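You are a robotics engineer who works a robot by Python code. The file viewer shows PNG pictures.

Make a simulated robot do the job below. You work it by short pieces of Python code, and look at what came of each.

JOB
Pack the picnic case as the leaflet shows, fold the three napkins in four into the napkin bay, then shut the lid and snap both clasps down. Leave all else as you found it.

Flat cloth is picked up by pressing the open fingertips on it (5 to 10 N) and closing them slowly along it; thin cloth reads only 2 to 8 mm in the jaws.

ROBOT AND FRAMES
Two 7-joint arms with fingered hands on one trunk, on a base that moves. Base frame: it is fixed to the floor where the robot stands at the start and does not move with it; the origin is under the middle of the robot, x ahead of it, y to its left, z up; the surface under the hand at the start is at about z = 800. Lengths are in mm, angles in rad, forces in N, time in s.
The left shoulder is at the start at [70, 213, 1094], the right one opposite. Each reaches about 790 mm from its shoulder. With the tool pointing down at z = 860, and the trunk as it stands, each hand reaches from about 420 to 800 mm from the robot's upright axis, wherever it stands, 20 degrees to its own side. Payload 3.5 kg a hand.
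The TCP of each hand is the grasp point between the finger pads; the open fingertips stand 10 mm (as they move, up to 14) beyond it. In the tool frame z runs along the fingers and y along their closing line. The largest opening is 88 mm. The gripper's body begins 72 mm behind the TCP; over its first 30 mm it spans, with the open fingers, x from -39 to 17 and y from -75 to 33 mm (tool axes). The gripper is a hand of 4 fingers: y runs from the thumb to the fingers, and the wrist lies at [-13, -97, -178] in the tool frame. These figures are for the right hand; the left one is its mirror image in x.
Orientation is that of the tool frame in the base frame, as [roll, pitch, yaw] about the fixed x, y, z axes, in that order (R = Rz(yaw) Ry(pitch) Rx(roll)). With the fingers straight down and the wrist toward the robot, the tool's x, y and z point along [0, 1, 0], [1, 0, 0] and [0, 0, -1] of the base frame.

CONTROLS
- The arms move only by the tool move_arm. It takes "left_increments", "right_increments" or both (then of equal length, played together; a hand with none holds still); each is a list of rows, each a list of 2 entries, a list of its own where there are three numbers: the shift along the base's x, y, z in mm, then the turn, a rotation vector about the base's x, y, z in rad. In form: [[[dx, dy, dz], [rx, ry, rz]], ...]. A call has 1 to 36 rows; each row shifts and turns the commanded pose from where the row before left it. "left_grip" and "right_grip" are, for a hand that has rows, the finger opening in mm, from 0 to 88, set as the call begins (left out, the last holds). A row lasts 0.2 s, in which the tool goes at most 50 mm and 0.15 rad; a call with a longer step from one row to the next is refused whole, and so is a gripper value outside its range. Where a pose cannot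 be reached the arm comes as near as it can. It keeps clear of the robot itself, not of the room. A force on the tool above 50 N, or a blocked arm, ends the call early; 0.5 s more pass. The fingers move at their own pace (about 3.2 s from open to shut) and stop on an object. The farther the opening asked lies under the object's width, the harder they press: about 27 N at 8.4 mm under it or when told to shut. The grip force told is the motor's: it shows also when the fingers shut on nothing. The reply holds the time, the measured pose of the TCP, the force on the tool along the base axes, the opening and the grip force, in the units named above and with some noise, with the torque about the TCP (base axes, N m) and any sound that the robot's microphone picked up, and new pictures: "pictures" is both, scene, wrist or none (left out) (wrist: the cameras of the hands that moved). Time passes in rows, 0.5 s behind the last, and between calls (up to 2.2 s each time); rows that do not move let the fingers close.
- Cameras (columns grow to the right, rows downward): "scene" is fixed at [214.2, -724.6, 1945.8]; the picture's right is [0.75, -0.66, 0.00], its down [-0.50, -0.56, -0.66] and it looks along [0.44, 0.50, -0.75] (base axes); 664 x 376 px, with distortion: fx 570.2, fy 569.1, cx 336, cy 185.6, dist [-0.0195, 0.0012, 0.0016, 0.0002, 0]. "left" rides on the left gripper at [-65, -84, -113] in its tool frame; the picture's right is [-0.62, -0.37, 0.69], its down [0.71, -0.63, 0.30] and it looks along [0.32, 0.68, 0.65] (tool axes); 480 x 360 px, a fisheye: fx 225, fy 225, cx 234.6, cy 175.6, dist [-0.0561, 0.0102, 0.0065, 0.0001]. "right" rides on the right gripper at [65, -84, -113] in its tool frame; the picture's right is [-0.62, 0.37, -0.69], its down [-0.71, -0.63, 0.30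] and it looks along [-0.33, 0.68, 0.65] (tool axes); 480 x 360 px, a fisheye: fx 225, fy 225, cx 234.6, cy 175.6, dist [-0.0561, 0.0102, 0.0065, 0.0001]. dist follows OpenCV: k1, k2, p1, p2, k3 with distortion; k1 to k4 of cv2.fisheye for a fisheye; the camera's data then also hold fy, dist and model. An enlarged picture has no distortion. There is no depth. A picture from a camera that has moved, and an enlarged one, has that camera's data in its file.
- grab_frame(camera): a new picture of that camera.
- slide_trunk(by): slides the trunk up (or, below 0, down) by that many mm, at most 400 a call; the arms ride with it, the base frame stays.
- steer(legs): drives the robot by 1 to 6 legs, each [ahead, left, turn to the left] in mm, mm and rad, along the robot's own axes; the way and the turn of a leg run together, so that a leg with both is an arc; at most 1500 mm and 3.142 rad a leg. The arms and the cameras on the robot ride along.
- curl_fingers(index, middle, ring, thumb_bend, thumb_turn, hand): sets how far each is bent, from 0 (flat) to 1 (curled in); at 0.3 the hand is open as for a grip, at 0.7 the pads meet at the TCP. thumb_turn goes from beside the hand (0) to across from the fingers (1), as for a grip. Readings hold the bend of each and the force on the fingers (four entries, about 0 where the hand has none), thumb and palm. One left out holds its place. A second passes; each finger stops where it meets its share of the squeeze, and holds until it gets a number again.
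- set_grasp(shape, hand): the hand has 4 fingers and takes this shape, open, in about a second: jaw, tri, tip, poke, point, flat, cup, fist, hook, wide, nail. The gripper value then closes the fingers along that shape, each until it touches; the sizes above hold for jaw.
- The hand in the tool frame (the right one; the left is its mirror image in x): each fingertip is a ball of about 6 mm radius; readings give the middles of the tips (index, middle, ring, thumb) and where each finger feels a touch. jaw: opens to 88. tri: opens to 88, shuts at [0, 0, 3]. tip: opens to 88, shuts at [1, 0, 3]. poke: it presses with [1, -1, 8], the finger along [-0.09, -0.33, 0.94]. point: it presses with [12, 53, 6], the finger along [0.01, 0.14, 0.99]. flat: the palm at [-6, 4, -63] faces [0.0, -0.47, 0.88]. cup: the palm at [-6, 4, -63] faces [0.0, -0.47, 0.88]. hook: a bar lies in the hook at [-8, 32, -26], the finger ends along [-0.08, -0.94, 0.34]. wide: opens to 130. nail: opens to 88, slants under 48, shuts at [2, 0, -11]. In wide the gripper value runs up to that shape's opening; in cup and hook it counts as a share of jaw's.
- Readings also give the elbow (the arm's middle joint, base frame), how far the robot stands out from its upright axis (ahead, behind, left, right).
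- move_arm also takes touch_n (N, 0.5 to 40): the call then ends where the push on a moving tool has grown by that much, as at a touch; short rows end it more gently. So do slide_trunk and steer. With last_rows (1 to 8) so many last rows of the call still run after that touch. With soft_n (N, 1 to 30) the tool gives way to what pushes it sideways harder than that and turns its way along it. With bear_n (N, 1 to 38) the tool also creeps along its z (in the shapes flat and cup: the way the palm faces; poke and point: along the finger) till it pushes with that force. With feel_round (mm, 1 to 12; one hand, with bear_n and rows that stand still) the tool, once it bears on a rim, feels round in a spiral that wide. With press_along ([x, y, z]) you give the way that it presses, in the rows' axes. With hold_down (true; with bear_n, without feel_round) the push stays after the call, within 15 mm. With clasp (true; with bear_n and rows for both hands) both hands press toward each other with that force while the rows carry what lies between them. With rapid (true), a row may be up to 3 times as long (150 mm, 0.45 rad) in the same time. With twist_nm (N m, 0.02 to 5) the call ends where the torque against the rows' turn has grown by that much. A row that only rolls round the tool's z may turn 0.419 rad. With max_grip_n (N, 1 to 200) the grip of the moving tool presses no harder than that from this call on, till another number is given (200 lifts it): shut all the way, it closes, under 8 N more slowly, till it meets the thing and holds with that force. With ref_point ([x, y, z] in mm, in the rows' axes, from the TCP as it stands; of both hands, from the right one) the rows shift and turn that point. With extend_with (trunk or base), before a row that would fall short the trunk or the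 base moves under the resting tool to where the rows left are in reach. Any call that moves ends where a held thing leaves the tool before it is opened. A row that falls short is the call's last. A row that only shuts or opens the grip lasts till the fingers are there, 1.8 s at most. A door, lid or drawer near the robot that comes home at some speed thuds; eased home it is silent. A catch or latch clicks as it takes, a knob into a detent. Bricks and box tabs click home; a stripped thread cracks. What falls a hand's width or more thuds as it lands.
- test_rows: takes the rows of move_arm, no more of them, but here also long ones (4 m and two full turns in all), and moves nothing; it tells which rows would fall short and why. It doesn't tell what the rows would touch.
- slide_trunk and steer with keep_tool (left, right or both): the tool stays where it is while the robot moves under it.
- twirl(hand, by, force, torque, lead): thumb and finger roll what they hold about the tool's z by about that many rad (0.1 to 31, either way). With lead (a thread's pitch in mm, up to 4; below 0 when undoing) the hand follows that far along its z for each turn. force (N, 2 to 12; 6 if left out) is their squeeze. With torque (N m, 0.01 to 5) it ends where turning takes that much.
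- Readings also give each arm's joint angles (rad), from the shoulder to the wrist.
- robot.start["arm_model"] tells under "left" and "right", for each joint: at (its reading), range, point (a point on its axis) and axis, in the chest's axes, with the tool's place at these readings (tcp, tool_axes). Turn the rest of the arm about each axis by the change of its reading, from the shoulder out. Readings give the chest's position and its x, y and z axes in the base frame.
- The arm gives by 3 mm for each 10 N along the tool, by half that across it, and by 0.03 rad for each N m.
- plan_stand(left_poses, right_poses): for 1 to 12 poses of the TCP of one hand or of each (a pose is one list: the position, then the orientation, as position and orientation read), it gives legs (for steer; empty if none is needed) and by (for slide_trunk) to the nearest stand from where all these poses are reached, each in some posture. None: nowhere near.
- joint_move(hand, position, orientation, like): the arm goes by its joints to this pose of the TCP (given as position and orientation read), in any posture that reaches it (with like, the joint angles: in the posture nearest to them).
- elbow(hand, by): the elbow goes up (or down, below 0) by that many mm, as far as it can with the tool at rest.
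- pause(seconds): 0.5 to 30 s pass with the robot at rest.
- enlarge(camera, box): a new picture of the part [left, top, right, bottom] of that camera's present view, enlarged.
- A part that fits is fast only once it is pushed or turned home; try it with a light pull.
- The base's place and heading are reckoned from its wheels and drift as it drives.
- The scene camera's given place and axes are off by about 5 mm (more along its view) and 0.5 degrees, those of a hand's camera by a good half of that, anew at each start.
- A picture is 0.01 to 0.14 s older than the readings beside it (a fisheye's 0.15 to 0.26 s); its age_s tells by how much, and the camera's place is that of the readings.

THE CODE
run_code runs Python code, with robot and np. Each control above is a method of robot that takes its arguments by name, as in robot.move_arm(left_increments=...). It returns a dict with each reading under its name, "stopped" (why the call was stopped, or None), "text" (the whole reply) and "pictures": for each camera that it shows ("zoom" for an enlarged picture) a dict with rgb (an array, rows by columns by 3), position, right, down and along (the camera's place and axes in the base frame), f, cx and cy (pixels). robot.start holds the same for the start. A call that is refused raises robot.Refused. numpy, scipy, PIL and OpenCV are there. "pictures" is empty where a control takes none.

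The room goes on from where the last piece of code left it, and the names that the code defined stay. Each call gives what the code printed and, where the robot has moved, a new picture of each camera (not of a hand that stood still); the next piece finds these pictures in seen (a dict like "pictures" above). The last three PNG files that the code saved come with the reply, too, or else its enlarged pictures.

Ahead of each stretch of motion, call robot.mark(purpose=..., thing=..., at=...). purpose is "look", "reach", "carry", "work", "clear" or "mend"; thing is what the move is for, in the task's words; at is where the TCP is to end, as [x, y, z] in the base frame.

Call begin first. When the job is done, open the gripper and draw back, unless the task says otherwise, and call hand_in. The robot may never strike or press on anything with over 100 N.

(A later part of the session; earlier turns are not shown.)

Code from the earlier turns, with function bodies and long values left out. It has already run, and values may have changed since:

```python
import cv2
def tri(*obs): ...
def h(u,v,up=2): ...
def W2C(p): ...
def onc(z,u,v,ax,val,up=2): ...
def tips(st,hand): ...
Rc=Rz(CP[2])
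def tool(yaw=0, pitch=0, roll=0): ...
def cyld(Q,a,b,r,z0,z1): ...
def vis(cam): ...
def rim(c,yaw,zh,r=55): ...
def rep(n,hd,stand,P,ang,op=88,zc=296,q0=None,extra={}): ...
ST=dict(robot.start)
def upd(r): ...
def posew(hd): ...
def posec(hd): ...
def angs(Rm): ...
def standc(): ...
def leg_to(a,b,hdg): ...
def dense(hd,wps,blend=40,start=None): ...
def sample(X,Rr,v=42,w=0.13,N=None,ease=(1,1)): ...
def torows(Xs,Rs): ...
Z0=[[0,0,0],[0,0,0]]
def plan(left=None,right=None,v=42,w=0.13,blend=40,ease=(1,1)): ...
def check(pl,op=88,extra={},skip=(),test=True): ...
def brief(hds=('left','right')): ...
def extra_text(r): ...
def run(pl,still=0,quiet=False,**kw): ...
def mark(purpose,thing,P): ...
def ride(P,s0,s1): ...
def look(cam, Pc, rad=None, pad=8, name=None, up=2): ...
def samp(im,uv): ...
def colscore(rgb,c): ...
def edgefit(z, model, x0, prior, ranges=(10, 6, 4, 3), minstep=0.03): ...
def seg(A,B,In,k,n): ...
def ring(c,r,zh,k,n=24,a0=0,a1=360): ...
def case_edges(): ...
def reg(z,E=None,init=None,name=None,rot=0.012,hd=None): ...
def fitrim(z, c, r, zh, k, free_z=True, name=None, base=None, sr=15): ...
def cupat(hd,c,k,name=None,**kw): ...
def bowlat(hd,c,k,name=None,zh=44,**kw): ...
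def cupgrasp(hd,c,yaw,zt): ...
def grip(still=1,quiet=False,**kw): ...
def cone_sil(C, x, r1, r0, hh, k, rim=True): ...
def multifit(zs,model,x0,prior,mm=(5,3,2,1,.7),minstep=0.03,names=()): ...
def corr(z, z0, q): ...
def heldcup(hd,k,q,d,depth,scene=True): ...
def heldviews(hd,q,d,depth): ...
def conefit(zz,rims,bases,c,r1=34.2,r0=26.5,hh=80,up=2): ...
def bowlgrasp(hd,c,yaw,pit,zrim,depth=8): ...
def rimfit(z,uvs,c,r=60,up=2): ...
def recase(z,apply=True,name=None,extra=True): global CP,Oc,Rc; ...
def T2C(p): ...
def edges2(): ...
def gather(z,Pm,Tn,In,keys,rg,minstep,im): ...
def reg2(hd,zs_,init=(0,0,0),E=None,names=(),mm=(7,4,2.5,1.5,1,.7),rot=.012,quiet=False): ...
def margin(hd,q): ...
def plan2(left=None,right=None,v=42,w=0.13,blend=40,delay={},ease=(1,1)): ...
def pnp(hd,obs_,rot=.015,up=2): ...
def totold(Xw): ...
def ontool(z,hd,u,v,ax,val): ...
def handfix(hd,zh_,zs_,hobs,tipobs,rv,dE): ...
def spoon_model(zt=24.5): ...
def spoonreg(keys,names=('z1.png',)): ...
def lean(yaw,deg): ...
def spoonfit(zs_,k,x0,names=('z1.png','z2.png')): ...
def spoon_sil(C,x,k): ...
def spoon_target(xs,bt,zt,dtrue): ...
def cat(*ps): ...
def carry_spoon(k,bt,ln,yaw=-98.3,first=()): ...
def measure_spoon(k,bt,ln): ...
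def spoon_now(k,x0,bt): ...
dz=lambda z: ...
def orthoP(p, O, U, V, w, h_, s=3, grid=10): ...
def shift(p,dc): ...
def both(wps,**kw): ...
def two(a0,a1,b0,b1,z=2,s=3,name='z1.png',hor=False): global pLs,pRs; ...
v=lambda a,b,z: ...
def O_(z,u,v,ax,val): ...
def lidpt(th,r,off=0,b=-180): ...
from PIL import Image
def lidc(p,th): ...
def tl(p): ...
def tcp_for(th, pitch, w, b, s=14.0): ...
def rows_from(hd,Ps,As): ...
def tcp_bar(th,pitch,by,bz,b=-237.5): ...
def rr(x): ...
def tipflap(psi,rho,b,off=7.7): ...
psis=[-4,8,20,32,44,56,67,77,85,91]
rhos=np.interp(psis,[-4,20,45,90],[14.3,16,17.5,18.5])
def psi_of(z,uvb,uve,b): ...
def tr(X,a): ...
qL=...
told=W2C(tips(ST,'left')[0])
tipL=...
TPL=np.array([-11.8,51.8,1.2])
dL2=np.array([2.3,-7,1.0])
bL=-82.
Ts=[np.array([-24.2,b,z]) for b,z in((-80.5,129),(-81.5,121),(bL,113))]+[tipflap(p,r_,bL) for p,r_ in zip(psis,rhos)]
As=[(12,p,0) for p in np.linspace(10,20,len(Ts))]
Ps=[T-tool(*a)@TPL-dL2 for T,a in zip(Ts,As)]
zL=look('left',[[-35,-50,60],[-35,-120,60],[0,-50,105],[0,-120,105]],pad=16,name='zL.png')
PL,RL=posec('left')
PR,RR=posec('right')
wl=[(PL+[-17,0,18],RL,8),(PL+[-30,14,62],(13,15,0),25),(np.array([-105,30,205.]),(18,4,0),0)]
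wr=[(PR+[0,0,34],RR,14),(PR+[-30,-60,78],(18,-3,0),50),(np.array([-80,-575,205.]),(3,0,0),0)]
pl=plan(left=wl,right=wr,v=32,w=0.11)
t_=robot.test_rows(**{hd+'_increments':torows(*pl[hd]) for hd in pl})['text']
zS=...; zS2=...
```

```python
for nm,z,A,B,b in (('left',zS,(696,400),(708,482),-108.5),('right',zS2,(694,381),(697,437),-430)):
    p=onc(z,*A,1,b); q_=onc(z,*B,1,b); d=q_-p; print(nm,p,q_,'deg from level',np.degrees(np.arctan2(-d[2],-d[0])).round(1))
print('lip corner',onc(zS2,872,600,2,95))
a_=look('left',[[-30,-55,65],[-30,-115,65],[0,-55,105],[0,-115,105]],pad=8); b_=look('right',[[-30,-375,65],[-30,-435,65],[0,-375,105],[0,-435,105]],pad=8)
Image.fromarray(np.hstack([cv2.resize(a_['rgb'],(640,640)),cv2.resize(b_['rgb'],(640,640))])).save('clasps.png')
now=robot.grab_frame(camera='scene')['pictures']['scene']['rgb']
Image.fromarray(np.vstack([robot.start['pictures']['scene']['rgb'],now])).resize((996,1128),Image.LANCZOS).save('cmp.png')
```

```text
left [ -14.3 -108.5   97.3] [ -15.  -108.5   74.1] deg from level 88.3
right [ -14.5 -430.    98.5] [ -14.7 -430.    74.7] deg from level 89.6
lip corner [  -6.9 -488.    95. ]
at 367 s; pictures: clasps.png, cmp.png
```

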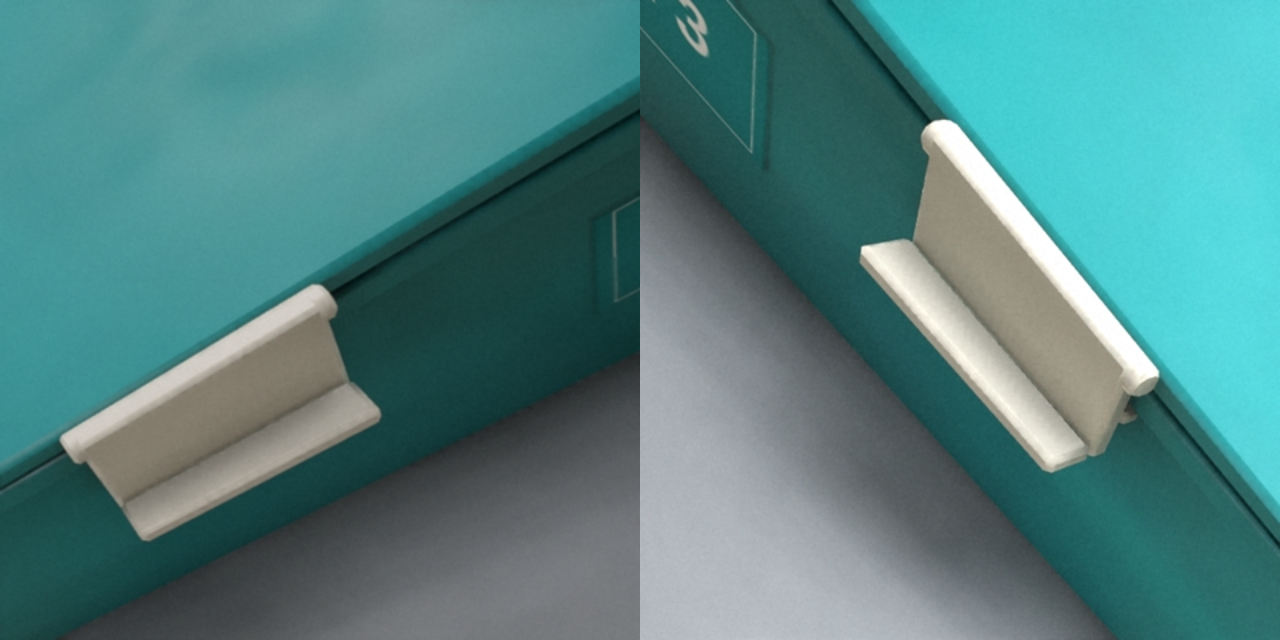

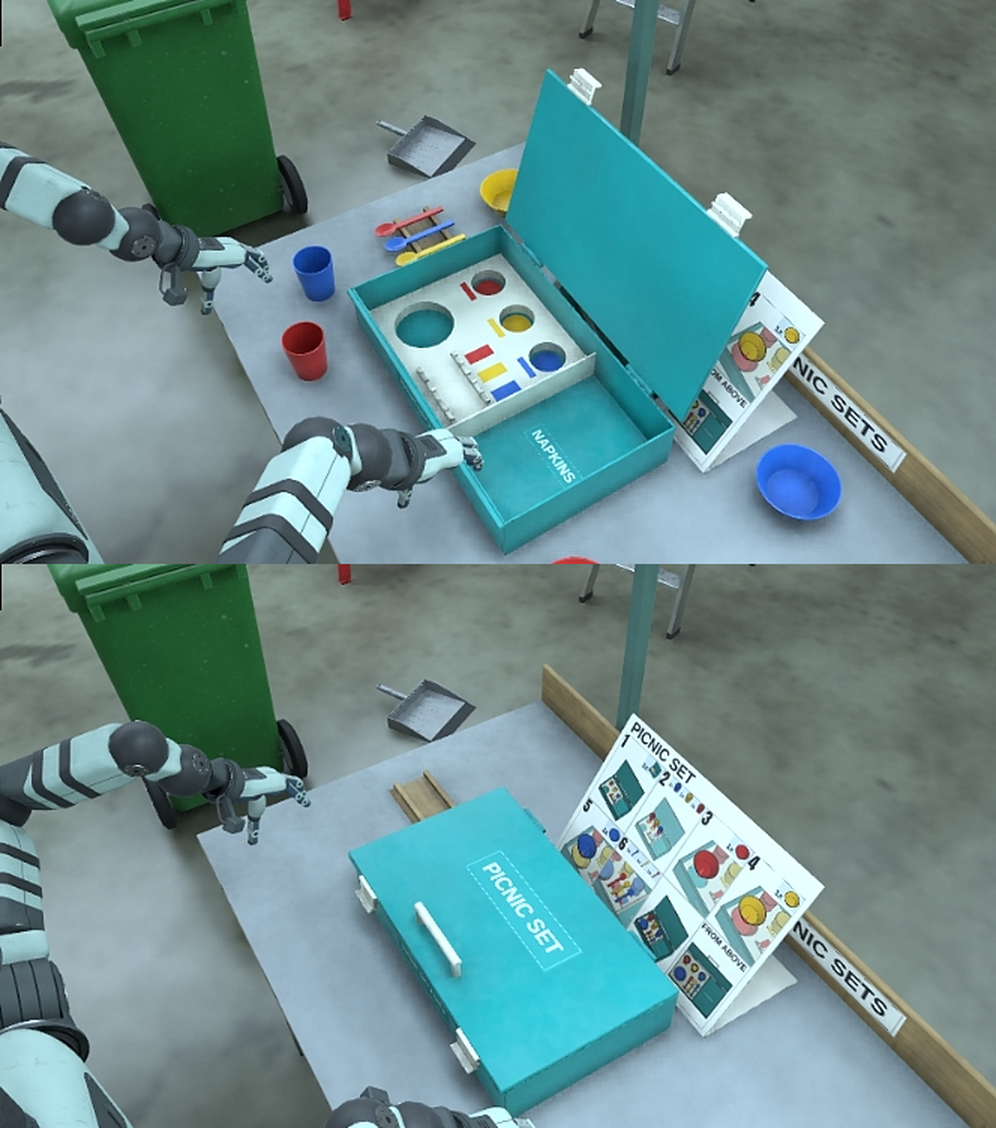

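Request:
hand_in()

```text
Handed in.
```

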